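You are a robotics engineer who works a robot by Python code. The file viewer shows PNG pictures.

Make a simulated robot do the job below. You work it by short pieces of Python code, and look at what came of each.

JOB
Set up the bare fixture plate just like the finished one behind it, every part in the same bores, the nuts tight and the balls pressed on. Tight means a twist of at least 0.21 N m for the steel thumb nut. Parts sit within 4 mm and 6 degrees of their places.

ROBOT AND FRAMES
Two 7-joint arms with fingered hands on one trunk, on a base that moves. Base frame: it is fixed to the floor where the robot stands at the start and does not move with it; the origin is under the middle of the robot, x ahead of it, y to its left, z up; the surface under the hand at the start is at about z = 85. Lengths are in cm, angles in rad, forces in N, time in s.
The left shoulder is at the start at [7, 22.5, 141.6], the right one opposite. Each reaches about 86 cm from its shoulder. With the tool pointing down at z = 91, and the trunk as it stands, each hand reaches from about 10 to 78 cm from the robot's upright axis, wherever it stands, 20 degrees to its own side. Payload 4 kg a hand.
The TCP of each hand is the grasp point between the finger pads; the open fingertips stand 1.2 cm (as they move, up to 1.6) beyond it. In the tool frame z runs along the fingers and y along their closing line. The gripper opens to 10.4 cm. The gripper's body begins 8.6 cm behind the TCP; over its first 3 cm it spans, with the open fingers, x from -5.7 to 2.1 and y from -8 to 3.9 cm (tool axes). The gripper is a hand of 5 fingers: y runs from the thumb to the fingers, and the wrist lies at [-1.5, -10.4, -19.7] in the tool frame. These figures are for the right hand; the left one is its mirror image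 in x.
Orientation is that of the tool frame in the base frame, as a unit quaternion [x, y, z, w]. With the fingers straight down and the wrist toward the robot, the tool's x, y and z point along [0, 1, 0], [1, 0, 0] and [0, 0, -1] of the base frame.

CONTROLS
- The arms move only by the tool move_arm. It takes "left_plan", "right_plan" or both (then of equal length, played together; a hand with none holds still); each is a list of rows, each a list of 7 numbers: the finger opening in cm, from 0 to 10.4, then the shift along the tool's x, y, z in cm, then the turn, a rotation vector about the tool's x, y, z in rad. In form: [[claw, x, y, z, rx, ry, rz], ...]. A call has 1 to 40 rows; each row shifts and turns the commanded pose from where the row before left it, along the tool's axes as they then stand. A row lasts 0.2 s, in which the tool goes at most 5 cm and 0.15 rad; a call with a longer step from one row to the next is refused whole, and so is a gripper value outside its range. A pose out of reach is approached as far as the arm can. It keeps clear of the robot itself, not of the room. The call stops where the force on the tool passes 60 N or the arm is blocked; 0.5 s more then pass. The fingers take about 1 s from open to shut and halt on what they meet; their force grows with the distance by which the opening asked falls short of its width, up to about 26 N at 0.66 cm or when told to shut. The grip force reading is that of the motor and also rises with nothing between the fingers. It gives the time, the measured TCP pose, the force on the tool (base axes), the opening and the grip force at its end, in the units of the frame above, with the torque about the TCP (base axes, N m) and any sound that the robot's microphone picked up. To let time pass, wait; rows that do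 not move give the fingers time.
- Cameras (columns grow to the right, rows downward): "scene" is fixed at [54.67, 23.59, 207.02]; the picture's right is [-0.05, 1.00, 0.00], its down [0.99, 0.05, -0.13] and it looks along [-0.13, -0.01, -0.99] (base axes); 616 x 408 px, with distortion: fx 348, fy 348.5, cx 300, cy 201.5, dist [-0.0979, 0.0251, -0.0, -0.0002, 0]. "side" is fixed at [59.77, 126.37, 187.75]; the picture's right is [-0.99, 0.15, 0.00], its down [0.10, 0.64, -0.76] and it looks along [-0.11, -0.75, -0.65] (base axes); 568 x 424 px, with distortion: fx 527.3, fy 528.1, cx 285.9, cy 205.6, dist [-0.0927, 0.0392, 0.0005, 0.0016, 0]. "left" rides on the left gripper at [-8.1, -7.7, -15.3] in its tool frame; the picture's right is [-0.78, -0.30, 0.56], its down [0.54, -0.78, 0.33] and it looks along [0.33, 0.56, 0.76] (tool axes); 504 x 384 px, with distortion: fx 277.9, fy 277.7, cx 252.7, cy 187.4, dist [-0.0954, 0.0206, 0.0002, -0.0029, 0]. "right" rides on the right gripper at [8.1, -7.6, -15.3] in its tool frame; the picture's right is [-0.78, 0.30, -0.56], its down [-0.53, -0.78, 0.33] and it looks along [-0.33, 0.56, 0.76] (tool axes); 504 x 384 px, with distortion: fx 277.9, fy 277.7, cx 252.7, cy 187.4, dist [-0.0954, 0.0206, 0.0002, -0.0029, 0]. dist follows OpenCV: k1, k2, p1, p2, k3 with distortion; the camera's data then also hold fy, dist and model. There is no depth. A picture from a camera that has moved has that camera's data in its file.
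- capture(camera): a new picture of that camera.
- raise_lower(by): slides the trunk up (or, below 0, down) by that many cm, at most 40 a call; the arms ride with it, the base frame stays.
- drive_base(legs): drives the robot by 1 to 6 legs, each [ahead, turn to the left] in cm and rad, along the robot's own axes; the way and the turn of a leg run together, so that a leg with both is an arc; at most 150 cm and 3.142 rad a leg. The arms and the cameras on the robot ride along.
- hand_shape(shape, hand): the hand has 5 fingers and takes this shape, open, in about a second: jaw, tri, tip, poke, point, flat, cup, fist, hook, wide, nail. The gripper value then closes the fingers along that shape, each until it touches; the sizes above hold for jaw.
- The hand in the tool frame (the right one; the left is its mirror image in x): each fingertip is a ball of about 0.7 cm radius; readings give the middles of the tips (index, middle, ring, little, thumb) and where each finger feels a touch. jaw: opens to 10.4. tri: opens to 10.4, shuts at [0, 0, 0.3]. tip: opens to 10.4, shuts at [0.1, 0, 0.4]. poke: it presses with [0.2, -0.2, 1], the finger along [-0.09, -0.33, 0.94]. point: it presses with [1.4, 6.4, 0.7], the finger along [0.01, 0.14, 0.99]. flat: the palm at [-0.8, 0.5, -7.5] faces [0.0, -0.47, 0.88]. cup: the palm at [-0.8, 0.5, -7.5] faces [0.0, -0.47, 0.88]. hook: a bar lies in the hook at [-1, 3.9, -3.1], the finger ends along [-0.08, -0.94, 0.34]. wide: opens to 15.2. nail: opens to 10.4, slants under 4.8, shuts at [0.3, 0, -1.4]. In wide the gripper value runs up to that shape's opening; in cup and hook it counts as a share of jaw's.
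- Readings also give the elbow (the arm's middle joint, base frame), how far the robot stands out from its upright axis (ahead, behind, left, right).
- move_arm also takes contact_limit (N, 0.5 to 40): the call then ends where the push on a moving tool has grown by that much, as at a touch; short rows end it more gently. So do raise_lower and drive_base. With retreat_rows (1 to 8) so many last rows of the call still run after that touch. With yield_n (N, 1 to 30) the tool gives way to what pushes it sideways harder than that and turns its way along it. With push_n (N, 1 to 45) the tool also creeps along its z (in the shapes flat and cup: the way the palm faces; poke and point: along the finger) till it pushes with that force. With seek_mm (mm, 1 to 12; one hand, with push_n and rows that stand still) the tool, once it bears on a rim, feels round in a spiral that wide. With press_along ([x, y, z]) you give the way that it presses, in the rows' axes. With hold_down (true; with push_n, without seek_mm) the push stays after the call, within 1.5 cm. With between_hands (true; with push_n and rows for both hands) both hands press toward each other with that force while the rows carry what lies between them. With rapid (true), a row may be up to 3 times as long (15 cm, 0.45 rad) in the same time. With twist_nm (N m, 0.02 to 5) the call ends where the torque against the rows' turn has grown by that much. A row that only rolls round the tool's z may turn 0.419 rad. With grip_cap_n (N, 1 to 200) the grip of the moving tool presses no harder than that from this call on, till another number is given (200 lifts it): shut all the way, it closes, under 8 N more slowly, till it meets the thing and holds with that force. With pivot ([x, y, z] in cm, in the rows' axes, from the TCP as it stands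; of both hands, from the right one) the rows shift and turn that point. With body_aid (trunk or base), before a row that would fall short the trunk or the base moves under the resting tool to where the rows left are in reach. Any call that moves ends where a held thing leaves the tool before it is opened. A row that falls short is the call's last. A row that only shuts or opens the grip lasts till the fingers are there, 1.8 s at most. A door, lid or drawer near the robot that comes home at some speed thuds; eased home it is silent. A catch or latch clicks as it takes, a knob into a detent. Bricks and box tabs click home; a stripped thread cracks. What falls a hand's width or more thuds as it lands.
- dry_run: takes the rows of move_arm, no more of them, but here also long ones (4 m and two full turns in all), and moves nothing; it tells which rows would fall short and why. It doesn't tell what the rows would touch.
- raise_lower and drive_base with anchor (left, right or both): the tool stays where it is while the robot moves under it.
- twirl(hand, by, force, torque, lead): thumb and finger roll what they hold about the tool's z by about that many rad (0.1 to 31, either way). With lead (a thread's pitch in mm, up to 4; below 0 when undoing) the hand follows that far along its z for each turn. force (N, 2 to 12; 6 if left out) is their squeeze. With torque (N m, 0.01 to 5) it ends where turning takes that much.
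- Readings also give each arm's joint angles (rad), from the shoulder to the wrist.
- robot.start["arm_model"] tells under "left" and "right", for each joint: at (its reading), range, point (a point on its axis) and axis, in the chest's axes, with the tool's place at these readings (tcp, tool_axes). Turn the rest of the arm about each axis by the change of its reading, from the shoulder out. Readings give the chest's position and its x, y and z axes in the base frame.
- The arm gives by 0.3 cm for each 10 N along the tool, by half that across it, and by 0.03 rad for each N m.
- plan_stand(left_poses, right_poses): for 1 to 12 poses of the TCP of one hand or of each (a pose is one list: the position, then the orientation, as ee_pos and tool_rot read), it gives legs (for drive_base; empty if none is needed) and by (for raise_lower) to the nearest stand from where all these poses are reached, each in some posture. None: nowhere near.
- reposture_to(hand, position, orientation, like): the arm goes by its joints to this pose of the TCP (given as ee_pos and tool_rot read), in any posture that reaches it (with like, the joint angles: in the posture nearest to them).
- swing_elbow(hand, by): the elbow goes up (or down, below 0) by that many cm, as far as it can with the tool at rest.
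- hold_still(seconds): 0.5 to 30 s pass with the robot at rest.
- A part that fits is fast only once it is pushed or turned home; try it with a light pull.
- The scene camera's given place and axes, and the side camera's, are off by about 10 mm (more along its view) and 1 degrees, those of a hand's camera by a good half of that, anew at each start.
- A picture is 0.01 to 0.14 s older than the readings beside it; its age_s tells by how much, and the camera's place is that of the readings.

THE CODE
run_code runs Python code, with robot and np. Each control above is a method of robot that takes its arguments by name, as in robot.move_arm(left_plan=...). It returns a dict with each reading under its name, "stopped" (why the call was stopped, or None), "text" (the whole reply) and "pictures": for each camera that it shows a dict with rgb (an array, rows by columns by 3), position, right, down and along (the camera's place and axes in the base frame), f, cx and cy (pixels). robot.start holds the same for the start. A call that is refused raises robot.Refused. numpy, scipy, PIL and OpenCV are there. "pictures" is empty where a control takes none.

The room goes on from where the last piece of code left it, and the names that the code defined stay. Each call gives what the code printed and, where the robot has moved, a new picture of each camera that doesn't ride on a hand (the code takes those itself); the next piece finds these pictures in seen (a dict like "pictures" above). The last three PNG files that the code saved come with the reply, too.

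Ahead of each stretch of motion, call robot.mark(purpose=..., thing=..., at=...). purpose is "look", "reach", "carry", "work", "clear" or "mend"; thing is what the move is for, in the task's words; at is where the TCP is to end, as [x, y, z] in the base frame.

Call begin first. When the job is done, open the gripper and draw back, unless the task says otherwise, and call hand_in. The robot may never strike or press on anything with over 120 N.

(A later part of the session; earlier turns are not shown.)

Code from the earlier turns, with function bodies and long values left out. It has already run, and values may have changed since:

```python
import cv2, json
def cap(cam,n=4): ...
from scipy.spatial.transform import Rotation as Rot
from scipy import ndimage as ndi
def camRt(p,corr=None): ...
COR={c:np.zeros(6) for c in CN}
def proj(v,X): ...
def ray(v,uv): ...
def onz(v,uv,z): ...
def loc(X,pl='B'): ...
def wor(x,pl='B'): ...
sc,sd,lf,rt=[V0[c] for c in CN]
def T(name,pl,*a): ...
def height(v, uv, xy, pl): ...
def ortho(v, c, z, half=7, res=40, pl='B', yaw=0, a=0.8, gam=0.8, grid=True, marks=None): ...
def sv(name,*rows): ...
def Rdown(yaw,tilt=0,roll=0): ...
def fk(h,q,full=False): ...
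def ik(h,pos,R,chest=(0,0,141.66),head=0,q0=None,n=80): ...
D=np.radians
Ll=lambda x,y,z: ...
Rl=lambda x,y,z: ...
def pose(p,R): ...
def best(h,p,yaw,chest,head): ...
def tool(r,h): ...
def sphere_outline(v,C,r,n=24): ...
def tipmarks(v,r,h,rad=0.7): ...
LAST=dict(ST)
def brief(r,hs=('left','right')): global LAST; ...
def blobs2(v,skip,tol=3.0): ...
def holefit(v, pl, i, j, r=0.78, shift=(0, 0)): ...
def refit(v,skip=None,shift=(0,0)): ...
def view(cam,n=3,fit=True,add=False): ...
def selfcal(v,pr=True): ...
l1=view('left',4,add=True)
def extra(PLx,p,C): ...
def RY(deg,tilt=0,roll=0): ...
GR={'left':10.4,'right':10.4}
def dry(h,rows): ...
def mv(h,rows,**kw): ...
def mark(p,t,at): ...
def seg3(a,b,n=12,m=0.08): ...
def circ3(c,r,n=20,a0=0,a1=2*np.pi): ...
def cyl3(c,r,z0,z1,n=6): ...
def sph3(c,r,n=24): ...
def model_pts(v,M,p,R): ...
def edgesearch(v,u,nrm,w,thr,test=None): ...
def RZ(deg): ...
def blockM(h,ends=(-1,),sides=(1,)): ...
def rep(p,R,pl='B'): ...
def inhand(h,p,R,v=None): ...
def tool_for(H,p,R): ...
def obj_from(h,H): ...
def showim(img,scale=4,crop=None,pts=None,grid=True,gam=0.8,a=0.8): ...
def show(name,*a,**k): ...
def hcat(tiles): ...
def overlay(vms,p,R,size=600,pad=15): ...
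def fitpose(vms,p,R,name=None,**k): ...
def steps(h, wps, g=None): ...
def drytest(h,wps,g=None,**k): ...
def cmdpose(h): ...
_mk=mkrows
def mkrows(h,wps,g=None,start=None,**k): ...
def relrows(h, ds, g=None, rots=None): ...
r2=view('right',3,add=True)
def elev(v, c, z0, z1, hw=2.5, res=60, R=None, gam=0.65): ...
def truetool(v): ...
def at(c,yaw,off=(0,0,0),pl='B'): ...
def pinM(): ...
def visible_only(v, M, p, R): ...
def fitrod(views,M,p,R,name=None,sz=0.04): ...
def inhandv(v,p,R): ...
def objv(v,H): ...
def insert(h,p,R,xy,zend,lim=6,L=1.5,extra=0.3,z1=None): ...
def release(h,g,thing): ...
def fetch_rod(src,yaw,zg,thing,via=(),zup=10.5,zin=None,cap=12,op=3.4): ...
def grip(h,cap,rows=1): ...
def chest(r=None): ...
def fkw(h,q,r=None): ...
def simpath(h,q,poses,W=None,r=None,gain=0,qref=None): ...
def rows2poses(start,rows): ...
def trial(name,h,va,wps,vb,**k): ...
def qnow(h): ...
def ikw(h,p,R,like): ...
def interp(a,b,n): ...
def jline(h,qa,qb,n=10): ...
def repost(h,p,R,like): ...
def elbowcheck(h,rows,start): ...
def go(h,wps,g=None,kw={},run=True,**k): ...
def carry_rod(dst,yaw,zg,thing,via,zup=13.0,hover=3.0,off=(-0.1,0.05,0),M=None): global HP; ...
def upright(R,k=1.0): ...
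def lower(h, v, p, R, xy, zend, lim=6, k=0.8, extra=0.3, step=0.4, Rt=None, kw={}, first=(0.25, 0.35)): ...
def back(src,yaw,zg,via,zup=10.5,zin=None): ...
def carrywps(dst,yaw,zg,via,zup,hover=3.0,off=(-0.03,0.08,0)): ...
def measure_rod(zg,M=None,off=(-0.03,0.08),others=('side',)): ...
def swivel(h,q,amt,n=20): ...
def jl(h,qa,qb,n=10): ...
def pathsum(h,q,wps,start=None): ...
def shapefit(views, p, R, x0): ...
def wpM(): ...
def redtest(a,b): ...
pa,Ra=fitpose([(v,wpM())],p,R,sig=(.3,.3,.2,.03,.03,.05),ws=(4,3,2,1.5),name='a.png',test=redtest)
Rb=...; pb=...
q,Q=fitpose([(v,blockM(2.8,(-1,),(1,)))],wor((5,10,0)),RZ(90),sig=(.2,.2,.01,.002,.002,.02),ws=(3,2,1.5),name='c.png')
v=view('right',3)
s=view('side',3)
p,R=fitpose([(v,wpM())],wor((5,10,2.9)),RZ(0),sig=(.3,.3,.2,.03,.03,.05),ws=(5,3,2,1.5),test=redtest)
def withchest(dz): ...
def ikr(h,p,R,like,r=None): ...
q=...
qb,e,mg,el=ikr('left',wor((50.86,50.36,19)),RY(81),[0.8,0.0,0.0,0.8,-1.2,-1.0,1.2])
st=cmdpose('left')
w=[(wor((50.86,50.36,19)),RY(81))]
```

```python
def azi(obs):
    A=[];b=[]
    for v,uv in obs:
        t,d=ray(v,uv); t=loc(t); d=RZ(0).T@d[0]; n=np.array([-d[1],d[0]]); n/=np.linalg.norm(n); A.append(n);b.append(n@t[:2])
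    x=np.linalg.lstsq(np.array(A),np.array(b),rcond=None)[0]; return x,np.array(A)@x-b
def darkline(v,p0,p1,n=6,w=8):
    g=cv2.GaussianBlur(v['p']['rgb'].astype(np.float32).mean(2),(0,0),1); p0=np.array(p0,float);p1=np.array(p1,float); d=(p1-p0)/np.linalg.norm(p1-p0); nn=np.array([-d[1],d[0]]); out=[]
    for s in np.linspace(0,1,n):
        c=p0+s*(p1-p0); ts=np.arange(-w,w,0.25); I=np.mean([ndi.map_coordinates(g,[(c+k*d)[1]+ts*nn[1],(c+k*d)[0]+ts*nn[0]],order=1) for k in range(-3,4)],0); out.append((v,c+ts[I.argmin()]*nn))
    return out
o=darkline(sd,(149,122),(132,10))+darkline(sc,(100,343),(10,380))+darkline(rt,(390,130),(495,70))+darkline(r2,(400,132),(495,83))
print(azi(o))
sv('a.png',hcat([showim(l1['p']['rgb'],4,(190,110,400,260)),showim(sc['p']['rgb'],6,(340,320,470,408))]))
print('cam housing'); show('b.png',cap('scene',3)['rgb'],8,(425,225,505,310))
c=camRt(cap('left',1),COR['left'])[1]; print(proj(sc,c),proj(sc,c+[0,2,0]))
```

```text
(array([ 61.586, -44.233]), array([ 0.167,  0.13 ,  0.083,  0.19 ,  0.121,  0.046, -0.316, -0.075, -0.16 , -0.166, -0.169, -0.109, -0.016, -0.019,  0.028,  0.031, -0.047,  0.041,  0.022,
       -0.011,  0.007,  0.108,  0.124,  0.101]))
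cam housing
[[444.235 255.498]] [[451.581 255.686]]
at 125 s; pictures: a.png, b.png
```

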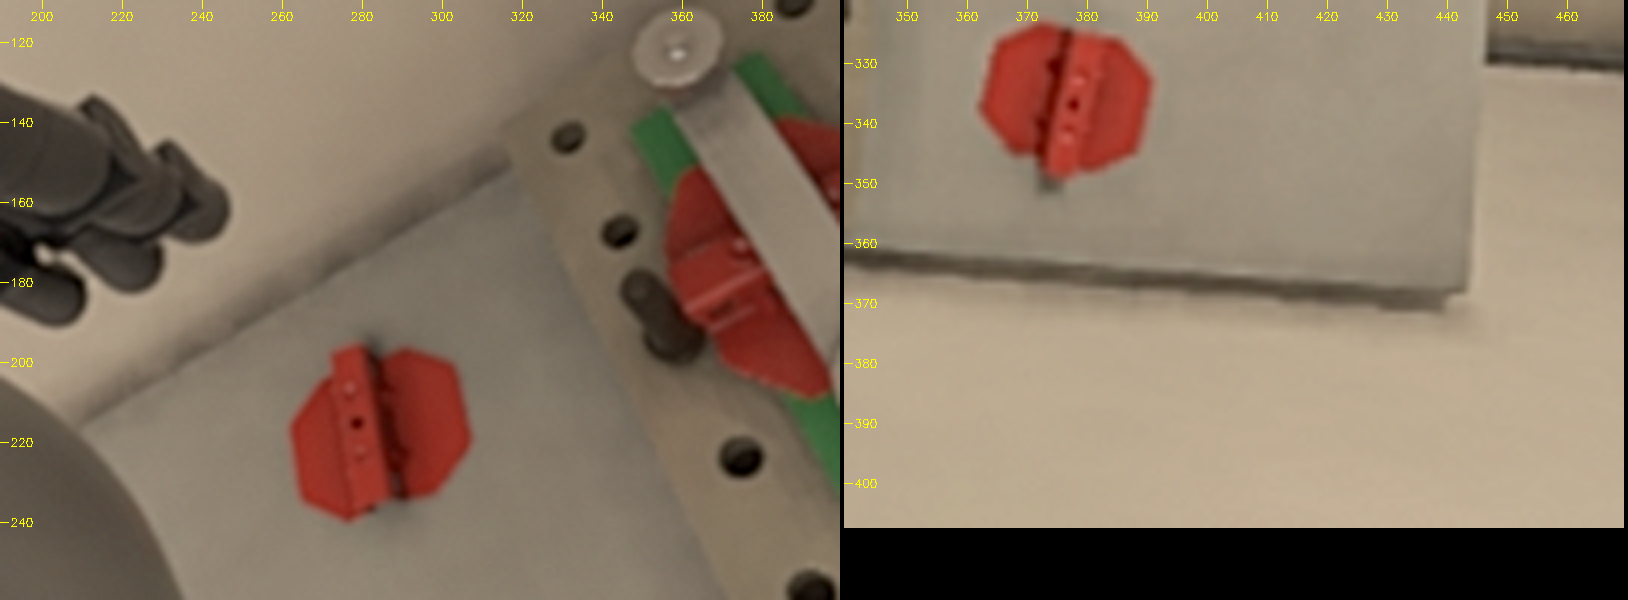

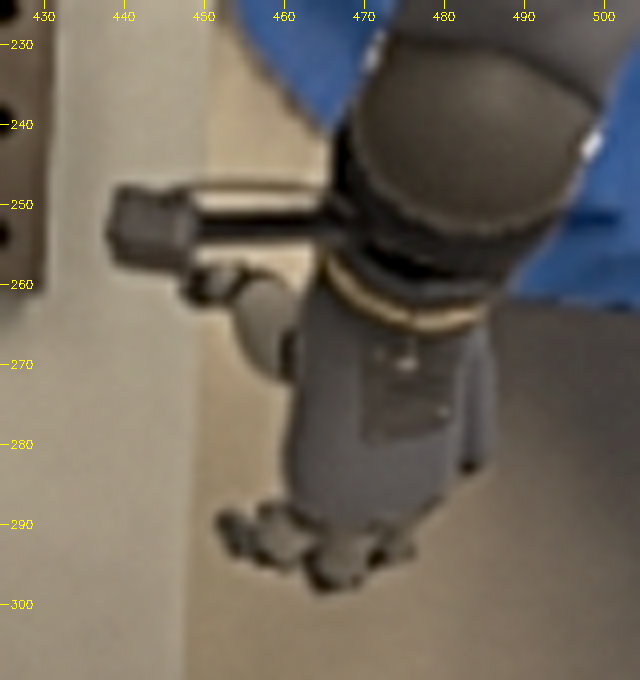

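```python
mark('reach','red workpiece',wor((50.86,50.36,-0.55)))
r=robot.hand_shape(shape='tri',hand='left'); brief(r,('left',)); GR['left']=10.4
def both(wl,gl,wr,gr,run=True):
    sl,sr=cmdpose('left'),cmdpose('right'); n=max(len(_mk('left',wl,gl,start=sl)),len(_mk('right',wr,gr,start=sr)))
    L=_mk('left',wl,gl,start=sl,n=n); Rr=_mk('right',wr,gr,start=sr,n=n)
    elbowcheck('left',L,sl); ok=elbowcheck('right',Rr,sr); d=robot.dry_run(left_plan=L,right_plan=Rr)['text'].split('\n')[0]; print(n,d)
    if run and ok and 'every row is in reach' in d:
        r=robot.move_arm(left_plan=L,right_plan=Rr); GR['left']=L[-1][0]; GR['right']=Rr[-1][0]; brief(r); return r
tp,TR=tool(LAST,'right')
wr=[(tp+[0,0,5.5],TR,3),(wor((16,5,13)),RY(45)),(wor((29,-7,26)),RY(0))]
wl=[(wor((50.86,50.36,19)),RY(81))]
both(wl,4.0,wr,None,run=False)
```

```text
t 126.2 stopped: None
  left loc [27.12 68.04 16.84] yaw 14.9 zax [-0.002 -0.006 -1.   ] F [-0.5, -0.6, -0.3] M [0.01, -0.03, 0.0] open 9.42 gf 0.0 elb [23.83, 72.22, 140.01]
  > stops so far: 1
  sim elbow y min 49.9 max 72.0, z min 125.5, wrist y min 41.5, margin 0.37, end [ 50.  50. 127.] [ 1.05  0.37 -0.91  0.87  0.28 -1.64  1.66]
  sim elbow y min -25.7 max -21.5, z min 113.2, wrist y min -5.6, margin 0.06, end [ 30. -21. 113.] [ 0.17  0.51 -0.26  2.41  0.27 -1.8   0.6 ]
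15 every row is in reach
at 129 s; pictures: scene, side
```

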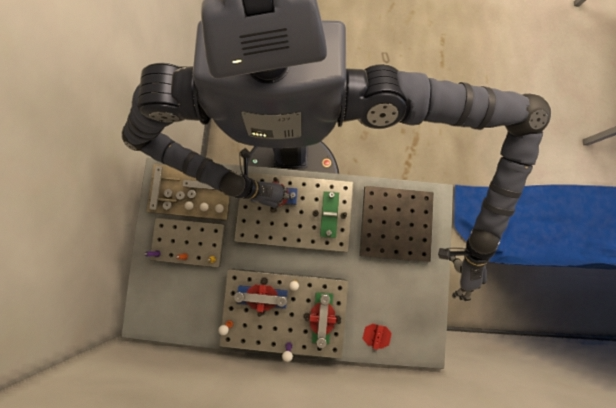

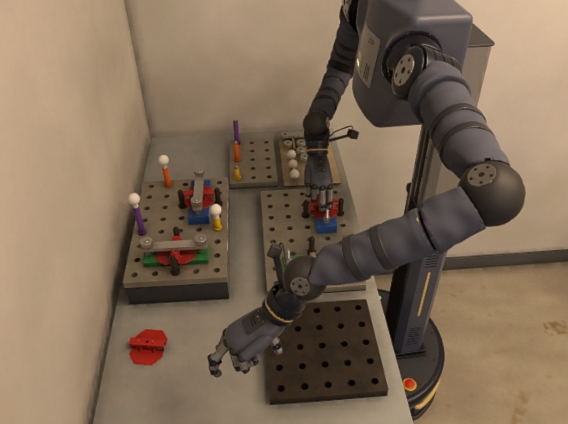

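```python
wr=[(tp+[0,0,5.5],TR,3),(wor((19,4,12.5)),RY(42)),(wor((30,-8,25)),RY(0))]
r=both(wl,4.0,wr,None)
r=robot.raise_lower(by=-15); brief(r)
v=view('left',4); vw2=v
p,R=fitpose([(v,wpM())],wor((50.86,50.36,-2.05)),RZ(-9),sig=(.3,.3,.1,.003,.003,.05),ws=(5,3,2,1.5),name='b.png',test=redtest); rep(p,R)
show('a.png',v['p']['rgb'],3)
```

```text
sim elbow y min 49.9 max 72.0, z min 125.5, wrist y min 41.5, margin 0.37, end [ 50.  50. 127.] [ 1.05  0.37 -0.91  0.87  0.28 -1.64  1.66]
  sim elbow y min -25.9 max -22.6, z min 113.7, wrist y min -6.7, margin 0.12, end [ 29. -23. 114.] [ 0.15  0.55 -0.25  2.37  0.3  -1.73  0.6 ]
15 every row is in reach
t 137.8 stopped: None
  left loc [50.77 50.5  18.78] yaw 80.7 zax [ 0.  0. -1.] F [-0.7, 0.4, 0.2] M [0.01, 0.0, -0.01] open 4.05 gf 0.1 elb [49.81, 50.21, 126.94]
  right loc [30.1  -8.12 24.94] yaw 0.2 zax [-0.003  0.    -1.   ] F [0.3, 0.6, -0.4] M [-0.01, 0.0, 0.02] open 3.05 gf 0.0 elb [28.88, -23.02, 114.08]
  > left joints allow a turn about the tool's z of: [2.443, -0.349]
  > right joints allow a turn about the tool's z of: [0.873, -4.189]
  > stops so far: 1
t 140.2 stopped: None
  left loc [50.77 50.48  3.81] yaw 80.7 zax [ 0.004 -0.    -1.   ] F [-0.1, 0.2, 1.1] M [0.0, -0.02, 0.0] open 4.05 gf 0.1 elb [49.59, 50.18, 112.11]
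  right loc [30.13 -7.93 10.02] yaw 0.4 zax [-0.001  0.001 -1.   ] F [0.4, 0.6, -0.2] M [0.01, 0.0, -0.01] open 3.05 gf 0.1 elb [29.08, -22.56, 98.67]
  > stops so far: 1
left bores 0
fit [-0.055 -0.137 -0.061 -0.005  0.    -0.009] sd [0.013 0.015 0.035 0.004 0.003 0.005] n [104] med res px 0.23
obj loc [50.78 50.23 -2.11] yaw -9.54 up [0.001 0.005 1.   ]
at 140 s; pictures: scene, side, b.png, a.png
```

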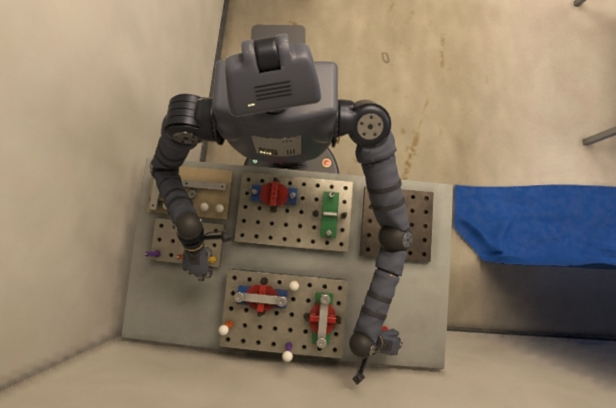

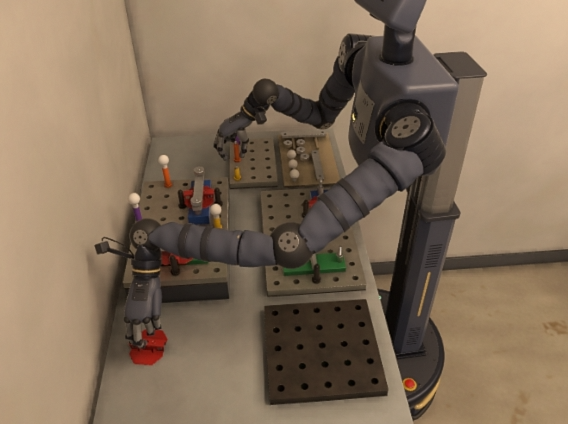

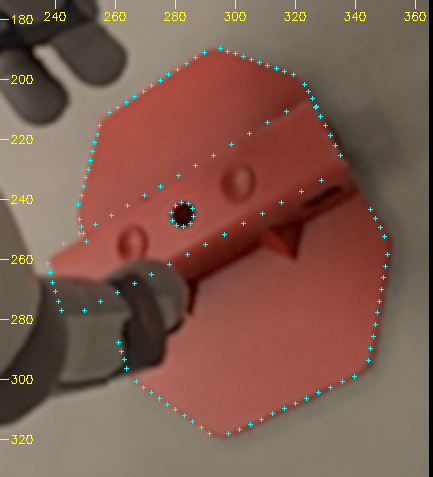

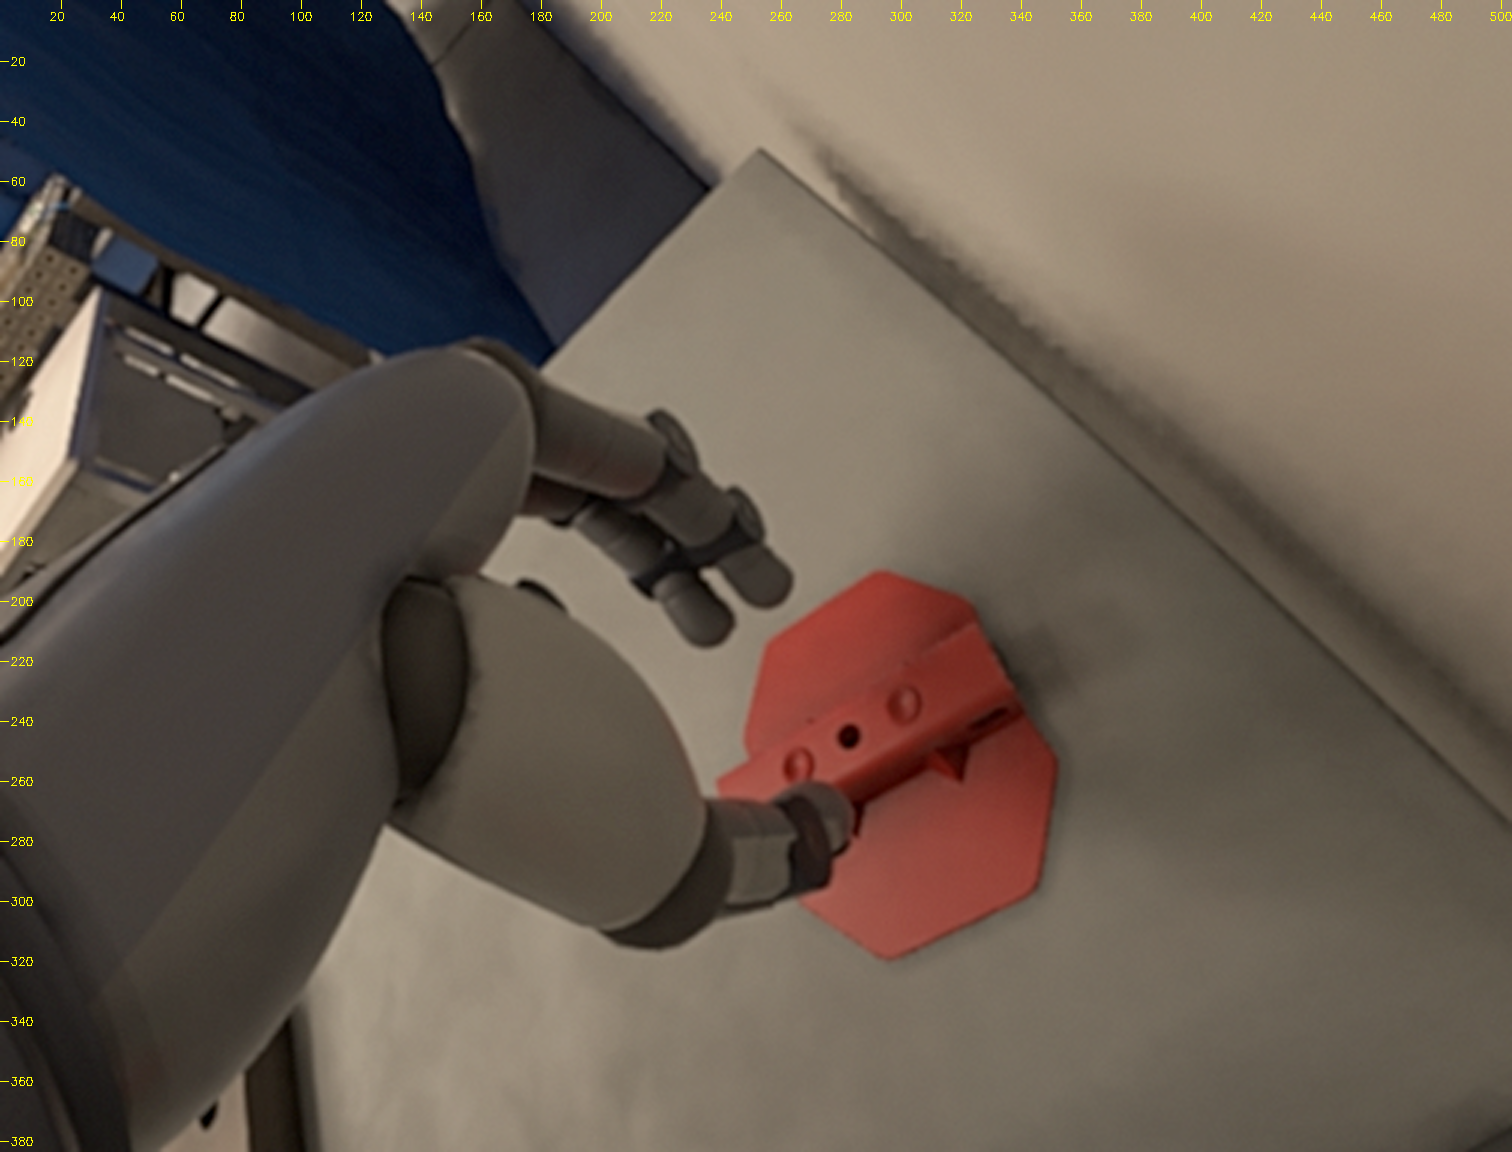

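```python
r=mv('left',relrows('left',[(0.06,-0.1,-0.8),(0.02,-0.05,-1.0),(0,0,-1.0),(0,0,-0.7),(0,0,-0.5),(0,0,-0.3)]),contact_limit=4)
grip('left',12)
v=view('left',3)
p,R=fitpose([(v,wpM())],p,R,sig=(.3,.3,.1,.03,.03,.05),ws=(6,4,2,1.5),name='b.png',test=redtest); rep(p,R); HW=inhandv(v,p,R); print(HW)
```

```text
t 142.4 stopped: None
  left loc [50.79 50.36 -0.55] yaw 80.7 zax [ 0.002 -0.    -1.   ] F [-0.4, -0.5, 0.4] M [0.03, -0.01, -0.02] open 4.05 gf 0.1 elb [49.56, 48.22, 110.9]
  > left joints allow a turn about the tool's z of: [2.269, -0.175]
  > stops so far: 1
t 144.3 stopped: None
  left loc [50.77 50.39 -0.56] yaw 80.7 zax [ 0.002 -0.    -1.   ] F [1.0, 0.1, 0.3] M [0.07, 0.0, 0.03] open 1.61 gf 11.9 elb [49.77, 48.75, 110.62]
  > left_mean force: [0.03, 0.01, 0.1]
  > left_touch: [[-0.96, 0.88, 0.36], [0.76, 0.92, 0.39], -, -, [0.05, -1.08, 0.26]]
  > right_mean force: [-0.04, 0.08, -0.06]
  > left joints allow a turn about the tool's z of: [2.269, -0.175]
  > stops so far: 1
[[-0.85, 1.32, 0.35], [0.8, 1.4, 0.4], [2.44, -0.71, -5.95], [3.55, -0.78, -6.55], [-0.04, -1.69, 0.29]]
left bores 0
fit [-0.018  0.075 -0.188  0.011  0.005 -0.026] sd [0.014 0.014 0.027 0.004 0.005 0.004] n [89] med res px 0.32
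obj loc [50.78 50.31 -2.3 ] yaw -11.05 up [ 0.004 -0.007  1.   ]
(array([-0.015, -0.076,  1.744]), array([[-0.999, -0.031, -0.007],
       [-0.031,  0.999, -0.006],
       [ 0.007, -0.006, -1.   ]]))
at 144 s; pictures: scene, side, b.png
```

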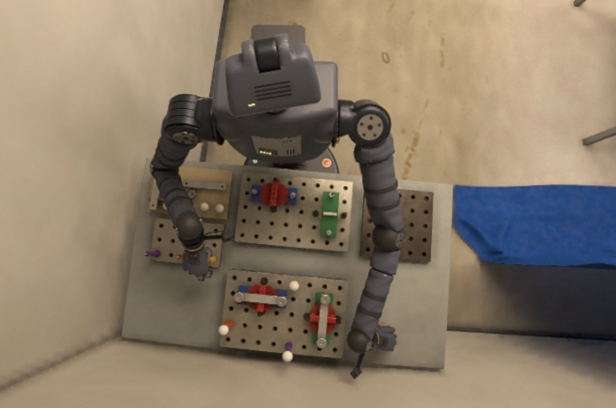

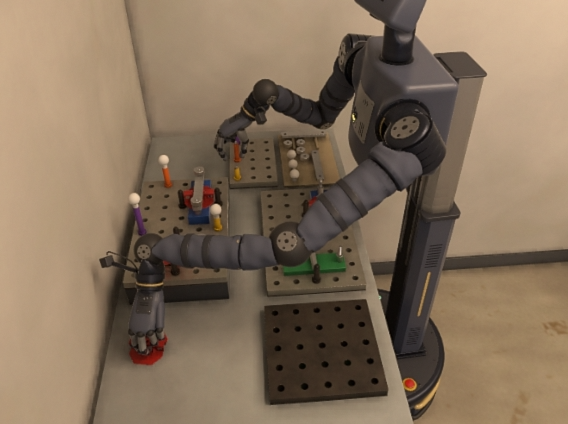

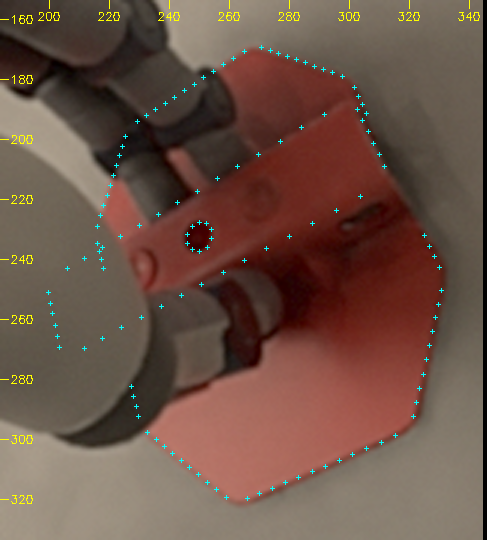

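```python
HW=(np.array([0,-0.08,1.7]),Rot.from_rotvec([0,0,0.031]).as_matrix()@np.diag([-1.,1,-1]))
c=tool_for(HW,wor((10,30,6.1)),RZ(-90))
mark('carry','red workpiece',c[0]-[0,0,4.5])
r=robot.raise_lower(by=17); brief(r)
w=[(wor((25,45,13)),RY(35)),(c[0]+[0,0,2.6],c[1]),(c[0],c[1],1.5)]
r=go('left',w)
v=view('left',3,add=True); s=view('side',3)
p,R=fitpose([(v,wpM())],*objv(v,HW),sig=(.3,.3,.2,.03,.03,.05),ws=(5,3,2,1.5),name='b.png',test=redtest); rep(p,R); print(inhandv(v,p,R)[0])
for cc in ((10,25,0),(10,35,0)):
    q,Q=fitrod([v,s] if cc[1]==25 else [s],pinM(),wor(cc),RZ(0)); rep(q,Q)
q,Q=fitpose([(v,blockM(1.6,(-1,),(-1,)))],wor((10,30,0)),RZ(0),sig=(.2,.2,.01,.002,.002,.02),ws=(3,2,1.5)); rep(q,Q)
sv('a.png',hcat([showim(v['p']['rgb'],4,(170,120,420,384)),showim(s['p']['rgb'],8,(275,205,360,290))]))
```

```text
t 146.9 stopped: None
  left loc [50.8  50.44 16.45] yaw 80.7 zax [ 0.002 -0.    -1.   ] F [-0.2, 0.0, -1.7] M [0.01, -0.05, -0.04] open 1.55 gf 11.6 elb [49.5, 48.35, 127.66]
  right loc [30.13 -8.05 26.89] yaw 0.4 zax [-0.004 -0.001 -1.   ] F [-0.4, 0.7, 0.2] M [0.01, -0.04, 0.0] open 3.05 gf 0.0 elb [28.94, -22.17, 115.71]
  > left_touch: [[-0.87, 0.89, 0.39], [0.79, 0.93, 0.45], -, -, [-0.1, -1.11, 0.22]]
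  > stops so far: 1
  sim elbow y min 50.3 max 67.2, z min 122.8, wrist y min 35.0, margin 0.16, end [ 25.  64. 123.] [ 0.15  0.94 -1.41  2.28 -0.38 -1.29  1.54]
t 150.5 stopped: None
  left loc [10.09 29.84  7.85] yaw 2.0 zax [ 0.001 -0.004 -1.   ] F [-0.7, -0.2, -1.6] M [0.03, -0.02, -0.01] open 1.59 gf 12.0 elb [25.26, 64.54, 122.62]
  > left_touch: [[-0.83, 0.94, 0.37], [0.92, 0.87, 0.31], -, -, [-0.17, -1.08, 0.24]]
  > left joints allow a turn about the tool's z of: [1.571, -1.745]
  > stops so far: 1
left bores 18 rms before 1.08 after 0.12 d [ 0.057 -0.058 -0.039  0.002  0.001 -0.   ]
fit [ 0.009 -0.225  0.138 -0.025 -0.025  0.041] sd [0.016 0.014 0.033 0.009 0.008 0.005] n [90] med res px 0.38
obj loc [ 9.82 29.71  6.31] yaw -87.49 up [0.022 0.03  0.999]
[-0.002 -0.305  1.562]
fit [ 0.038  0.03  -0.032 -0.006  0.013  0.   ] sd [0.021 0.016 0.05  0.005 0.006 0.001] n [47, 47] med res px 0.39
obj loc [10.04 25.03 -0.03] yaw -0.00 up [0.013 0.006 1.   ]
fit [ 0.006  0.009  0.     0.013 -0.005 -0.   ] sd [0.043 0.076 0.039 0.025 0.014 0.001] n [54] med res px 0.17
obj loc [10.01 35.01  0.  ] yaw -0.00 up [-0.005 -0.013  1.   ]
fit [ 0.046  0.031 -0.003 -0.001  0.     0.003] sd [0.01  0.011 0.011 0.002 0.002 0.002] n [86] med res px 0.30
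obj loc [10.05 30.03 -0.  ] yaw 0.16 up [0.    0.001 1.   ]
at 150 s; pictures: scene, side, b.png, a.png
```

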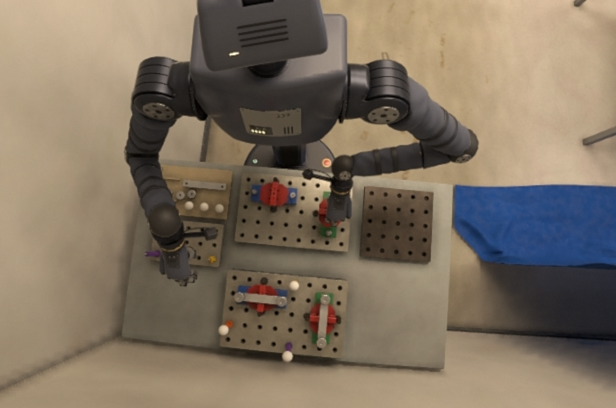

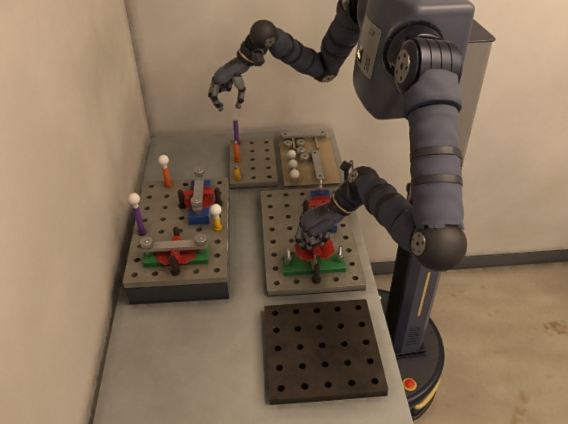

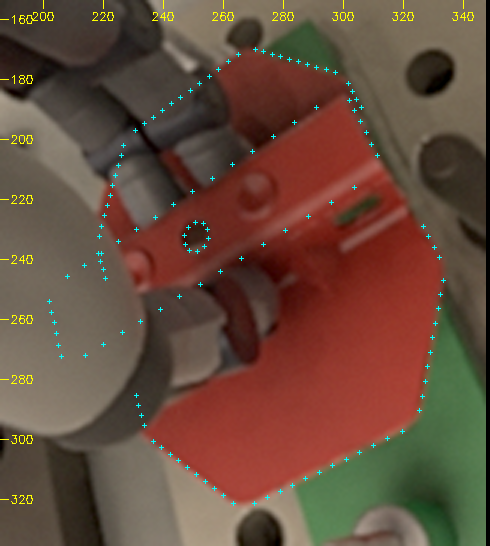

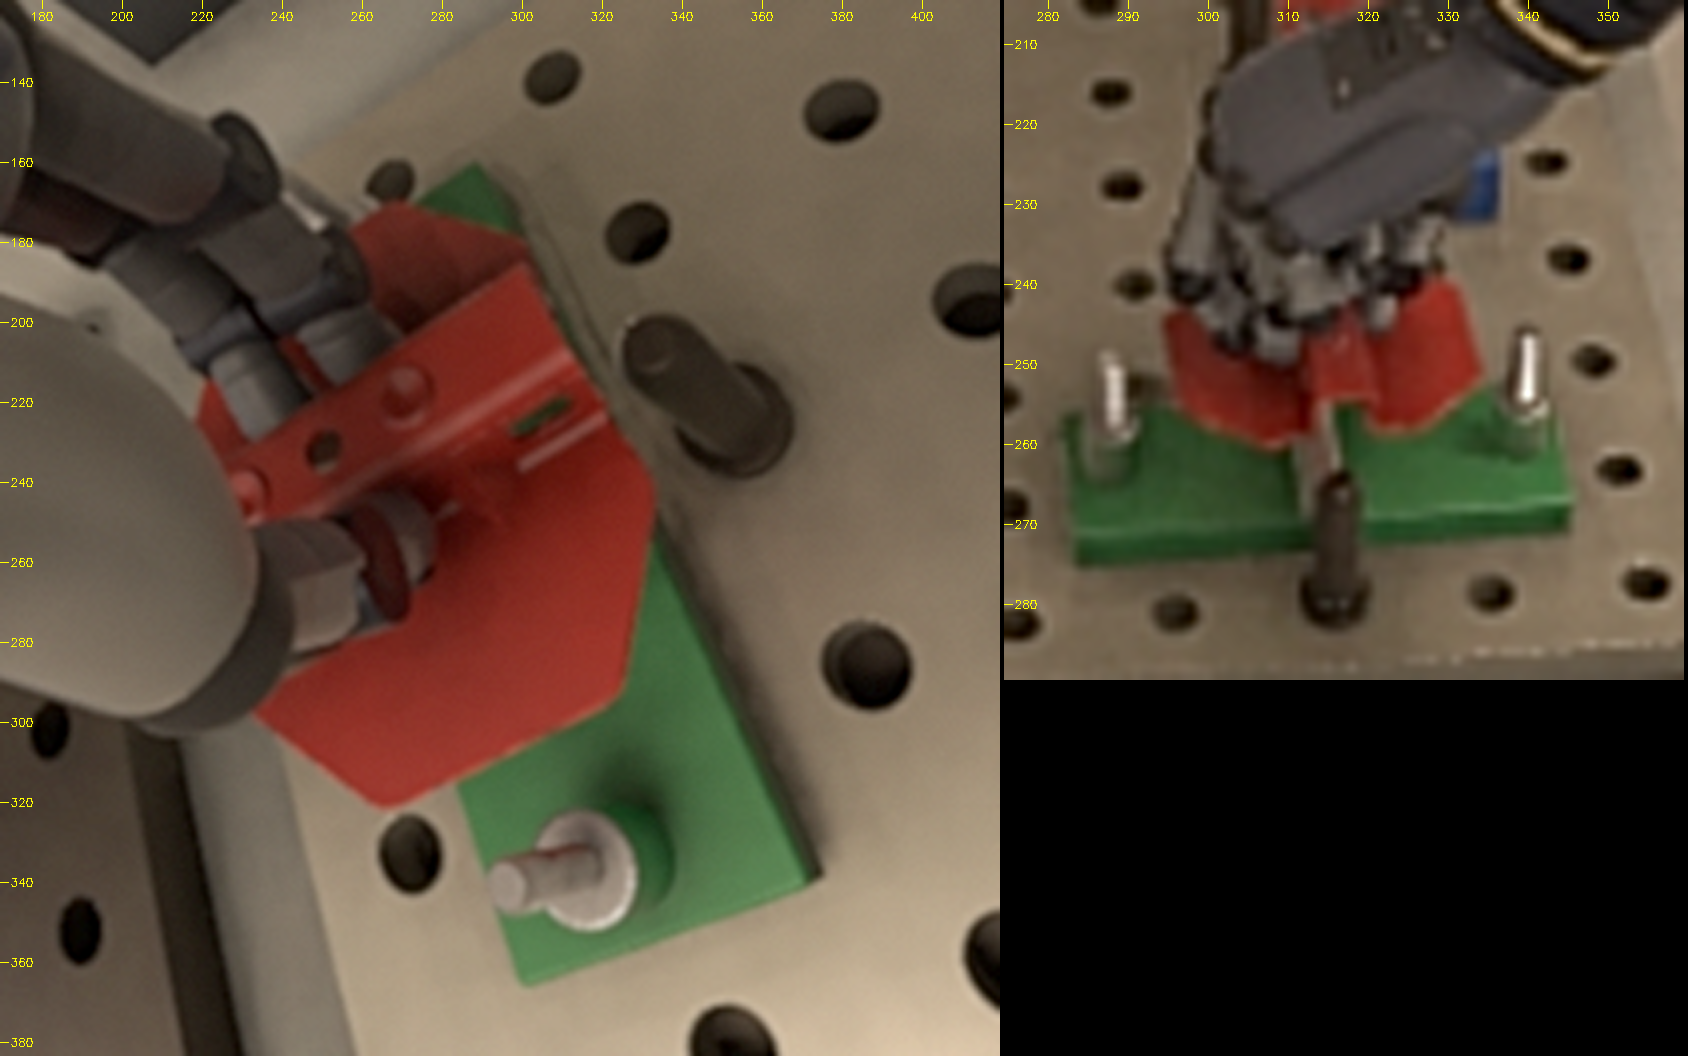

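```python
edge=lambda a,b:(a[0]>1.7*a[1])!=(b[0]>1.7*b[1])
p2,R2=fitpose([(v,wpM()),(s,wpM())],p,R,sig=(.3,.3,.2,.01,.01,.05),ws=(2,1.5),name='b.png',test=edge); rep(p2,R2); print(inhandv(v,p2,R2)[0])
p3,R3=fitpose([(s,wpM())],wor((9.9,29.8,6.15)),RZ(-88),sig=(.3,.3,.01,.003,.003,.05),ws=(2,1.5),test=edge); rep(p3,R3)
```

```text
fit [-0.046  0.084 -0.256  0.007 -0.006 -0.014] sd [0.015 0.014 0.027 0.008 0.006 0.005] n [61, 72] med res px 0.28
obj loc [ 9.9  29.75  6.05] yaw -88.26 up [0.014 0.036 0.999]
[ 0.039 -0.228  1.821]
fit [-0.216  0.075  0.    -0.001 -0.001  0.024] sd [0.039 0.026 0.01  0.004 0.003 0.017] n [75] med res px 0.17
obj loc [ 9.97 30.02  6.15] yaw -86.62 up [0.001 0.001 1.   ]
at 150 s; pictures: b.png
```

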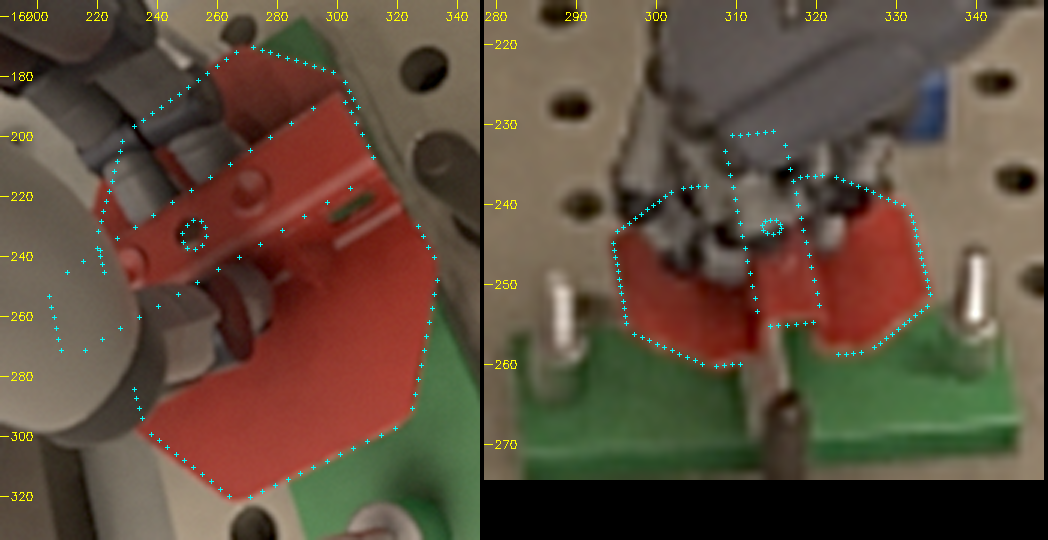

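```python
r=mv('left',relrows('left',[(0.1,0.17,-0.25)]+[(0,0,-0.45)]*8+[(0,0,-0.25)]*4,rots=[(0.015,0,D(-2.1))]),contact_limit=5)
v=view('left',3); s=view('side',3)
p,R=fitpose([(v,wpM())],wor((10,30,1.7)),RZ(-90),sig=(.3,.3,.2,.03,.03,.05),ws=(5,3,2,1.5),test=redtest); rep(p,R); print(inhandv(v,p,R)[0])
sv('a.png',hcat([showim(v['p']['rgb'],4,(170,120,420,384)),showim(s['p']['rgb'],8,(275,205,360,290))]))
```

```text
t 153.9 stopped: stopped in row 13 (left hand): the force on the tool changed by as much as was asked; the commanded pose now lies on the row's line, as far along as the tool got
  left loc [10.25 30.13  3.28] yaw -0.1 zax [-0.001  0.013 -1.   ] F [0.8, 0.4, 1.0] M [0.0, 0.01, 0.0] open 1.61 gf 11.8 elb [25.25, 63.42, 121.56]
  > left_touch: [[-0.92, 0.9, 0.4], [0.96, 0.92, 0.31], -, -, [-0.17, -1.19, 0.29]]
  > left joints allow a turn about the tool's z of: [1.571, -1.92]
  > stops so far: 1
  > stopped in row 13 (left hand): the force on the tool changed by as much as was asked; the commanded pose now lies on the row's line, as far along as the tool got
left bores 11 rms before 0.55 after 0.14 d [ 0.088 -0.008  0.079  0.001 -0.001  0.001]
fit [-0.113 -0.021  0.127  0.008 -0.014  0.025] sd [0.014 0.012 0.025 0.005 0.005 0.004] n [81] med res px 0.26
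obj loc [ 9.98 30.11  1.83] yaw -88.56 up [-0.008  0.014  1.   ]
[-0.    -0.31   1.364]
at 154 s; pictures: scene, side, a.png
```

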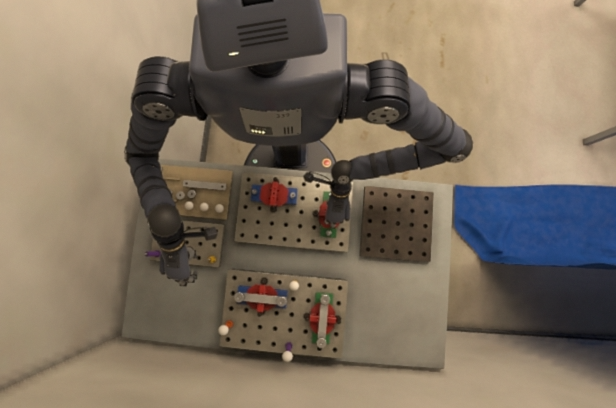

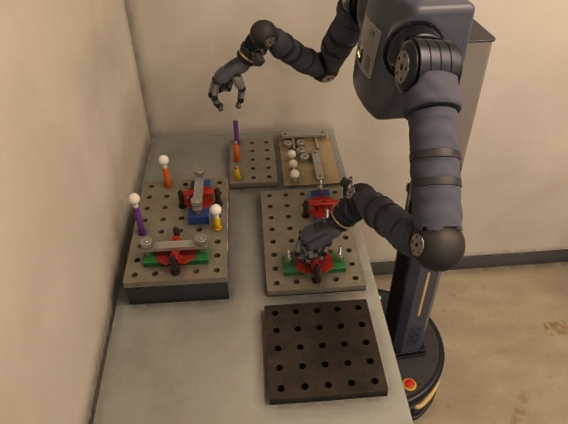

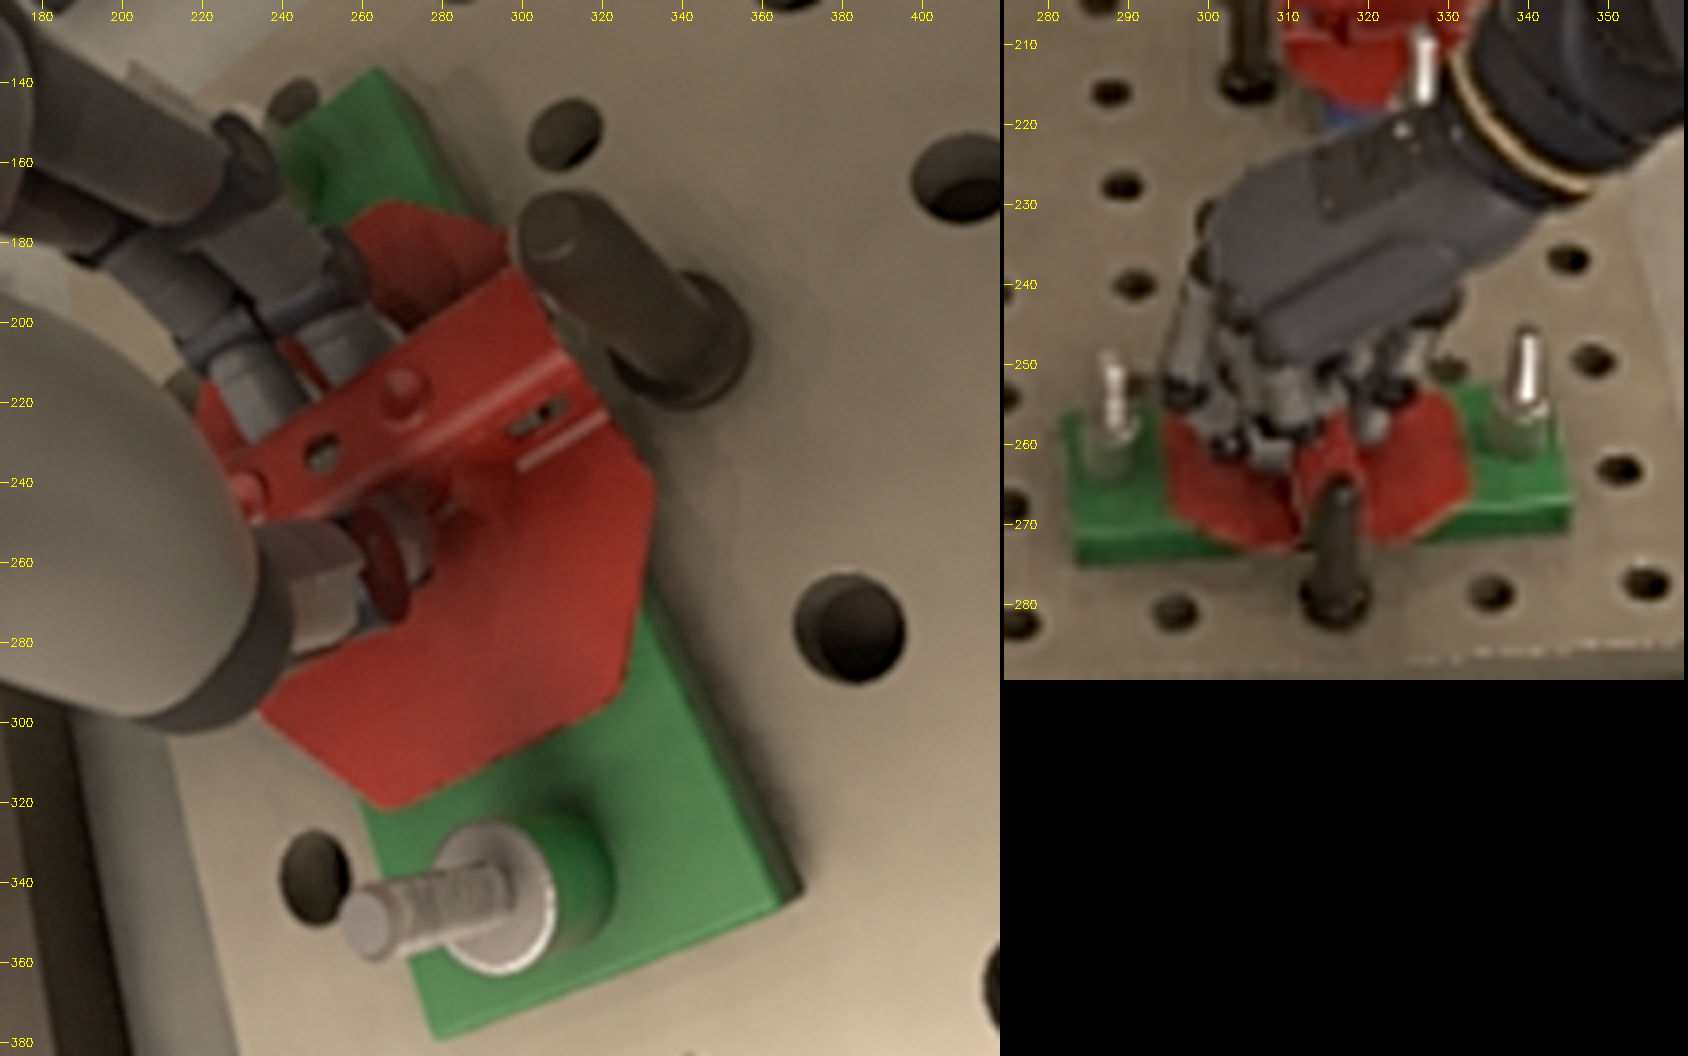

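```python
release('left',3.2,'red workpiece')
tp,TR=tool(v['r'],'left'); Rc,tc=camRt(v['p']); CAML=(TR.T@(tc-tp),TR.T@Rc)
def fakeview(p,R):
    q=dict(v['p']); Rc=R@CAML[1]; q.update(position=p+R@CAML[0],right=Rc[:,0],down=Rc[:,1],along=Rc[:,2]); return dict(cam='left',p=q,d=np.zeros(6))
pts=wor([(5,3.4,8),(5,16.6,8),(3.4,30,7),(16.6,30,7),(20,20,12),(15,0,9),(0,20,7)])
for c,yaw,tl in [((11,58,10),-90,0),((14,56,10),-80,0),((16,56,10),-70,0),((16,56,10),-70,-0.25),((20,54,10),-75,-0.3),((24,54,10),-85,-0.3)]:
    R=RY(yaw,tl); print(c,yaw,tl,R[:,2].round(2),proj(fakeview(wor(c),R),pts).round(0).tolist())
s=view('scene',4)
sv('a.png',[ortho(s,(6,-22),0,(11,17),40)])
sv('b.png',[ortho(r2,(8,-26),0,(8,10),60)])
```

```text
t 155.4 stopped: None
  left loc [10.24 30.14  3.27] yaw -0.1 zax [-0.001  0.013 -1.   ] F [0.6, -0.3, -0.8] M [0.02, 0.0, 0.01] open 3.32 gf 0.0 elb [25.25, 63.42, 121.56]
  > left_mean force: [0.33, -0.26, 0.04]
  > right_mean force: [0.17, 0.14, 0.2]
  > left joints allow a turn about the tool's z of: [1.571, -1.92]
  > stops so far: 1
(11, 58, 10) -90 0 [ 0.  0. -1.] [[196.0, -41.0], [210.0, -19.0], [247.0, 11.0], [173.0, 79.0], [125.0, 39.0], [153.0, -12.0], [246.0, -31.0]]
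(14, 56, 10) -80 0 [ 0.  0. -1.] [[254.0, -89.0], [270.0, -61.0], [311.0, -21.0], [217.0, 48.0], [168.0, -3.0], [202.0, -58.0], [312.0, -72.0]]
(16, 56, 10) -70 0 [ 0.  0. -1.] [[319.0, -140.0], [334.0, -104.0], [376.0, -50.0], [260.0, 17.0], [215.0, -46.0], [256.0, -107.0], [386.0, -113.0]]
(16, 56, 10) -70 -0.25 [ 0.07 -0.24 -0.97] [[349.0, -59.0], [360.0, -37.0], [394.0, -2.0], [289.0, 59.0], [254.0, 10.0], [296.0, -33.0], [405.0, -48.0]]
(20, 54, 10) -75 -0.3 [ 0.06 -0.29 -0.96] [[353.0, -43.0], [370.0, -28.0], [417.0, -1.0], [307.0, 66.0], [265.0, 21.0], [300.0, -15.0], [417.0, -41.0]]
(24, 54, 10) -85 -0.3 [ 0.01 -0.3  -0.96] [[326.0, -27.0], [348.0, -19.0], [403.0, -7.0], [304.0, 64.0], [254.0, 29.0], [277.0, 2.0], [392.0, -34.0]]
at 155 s; pictures: scene, side, a.png, b.png
```

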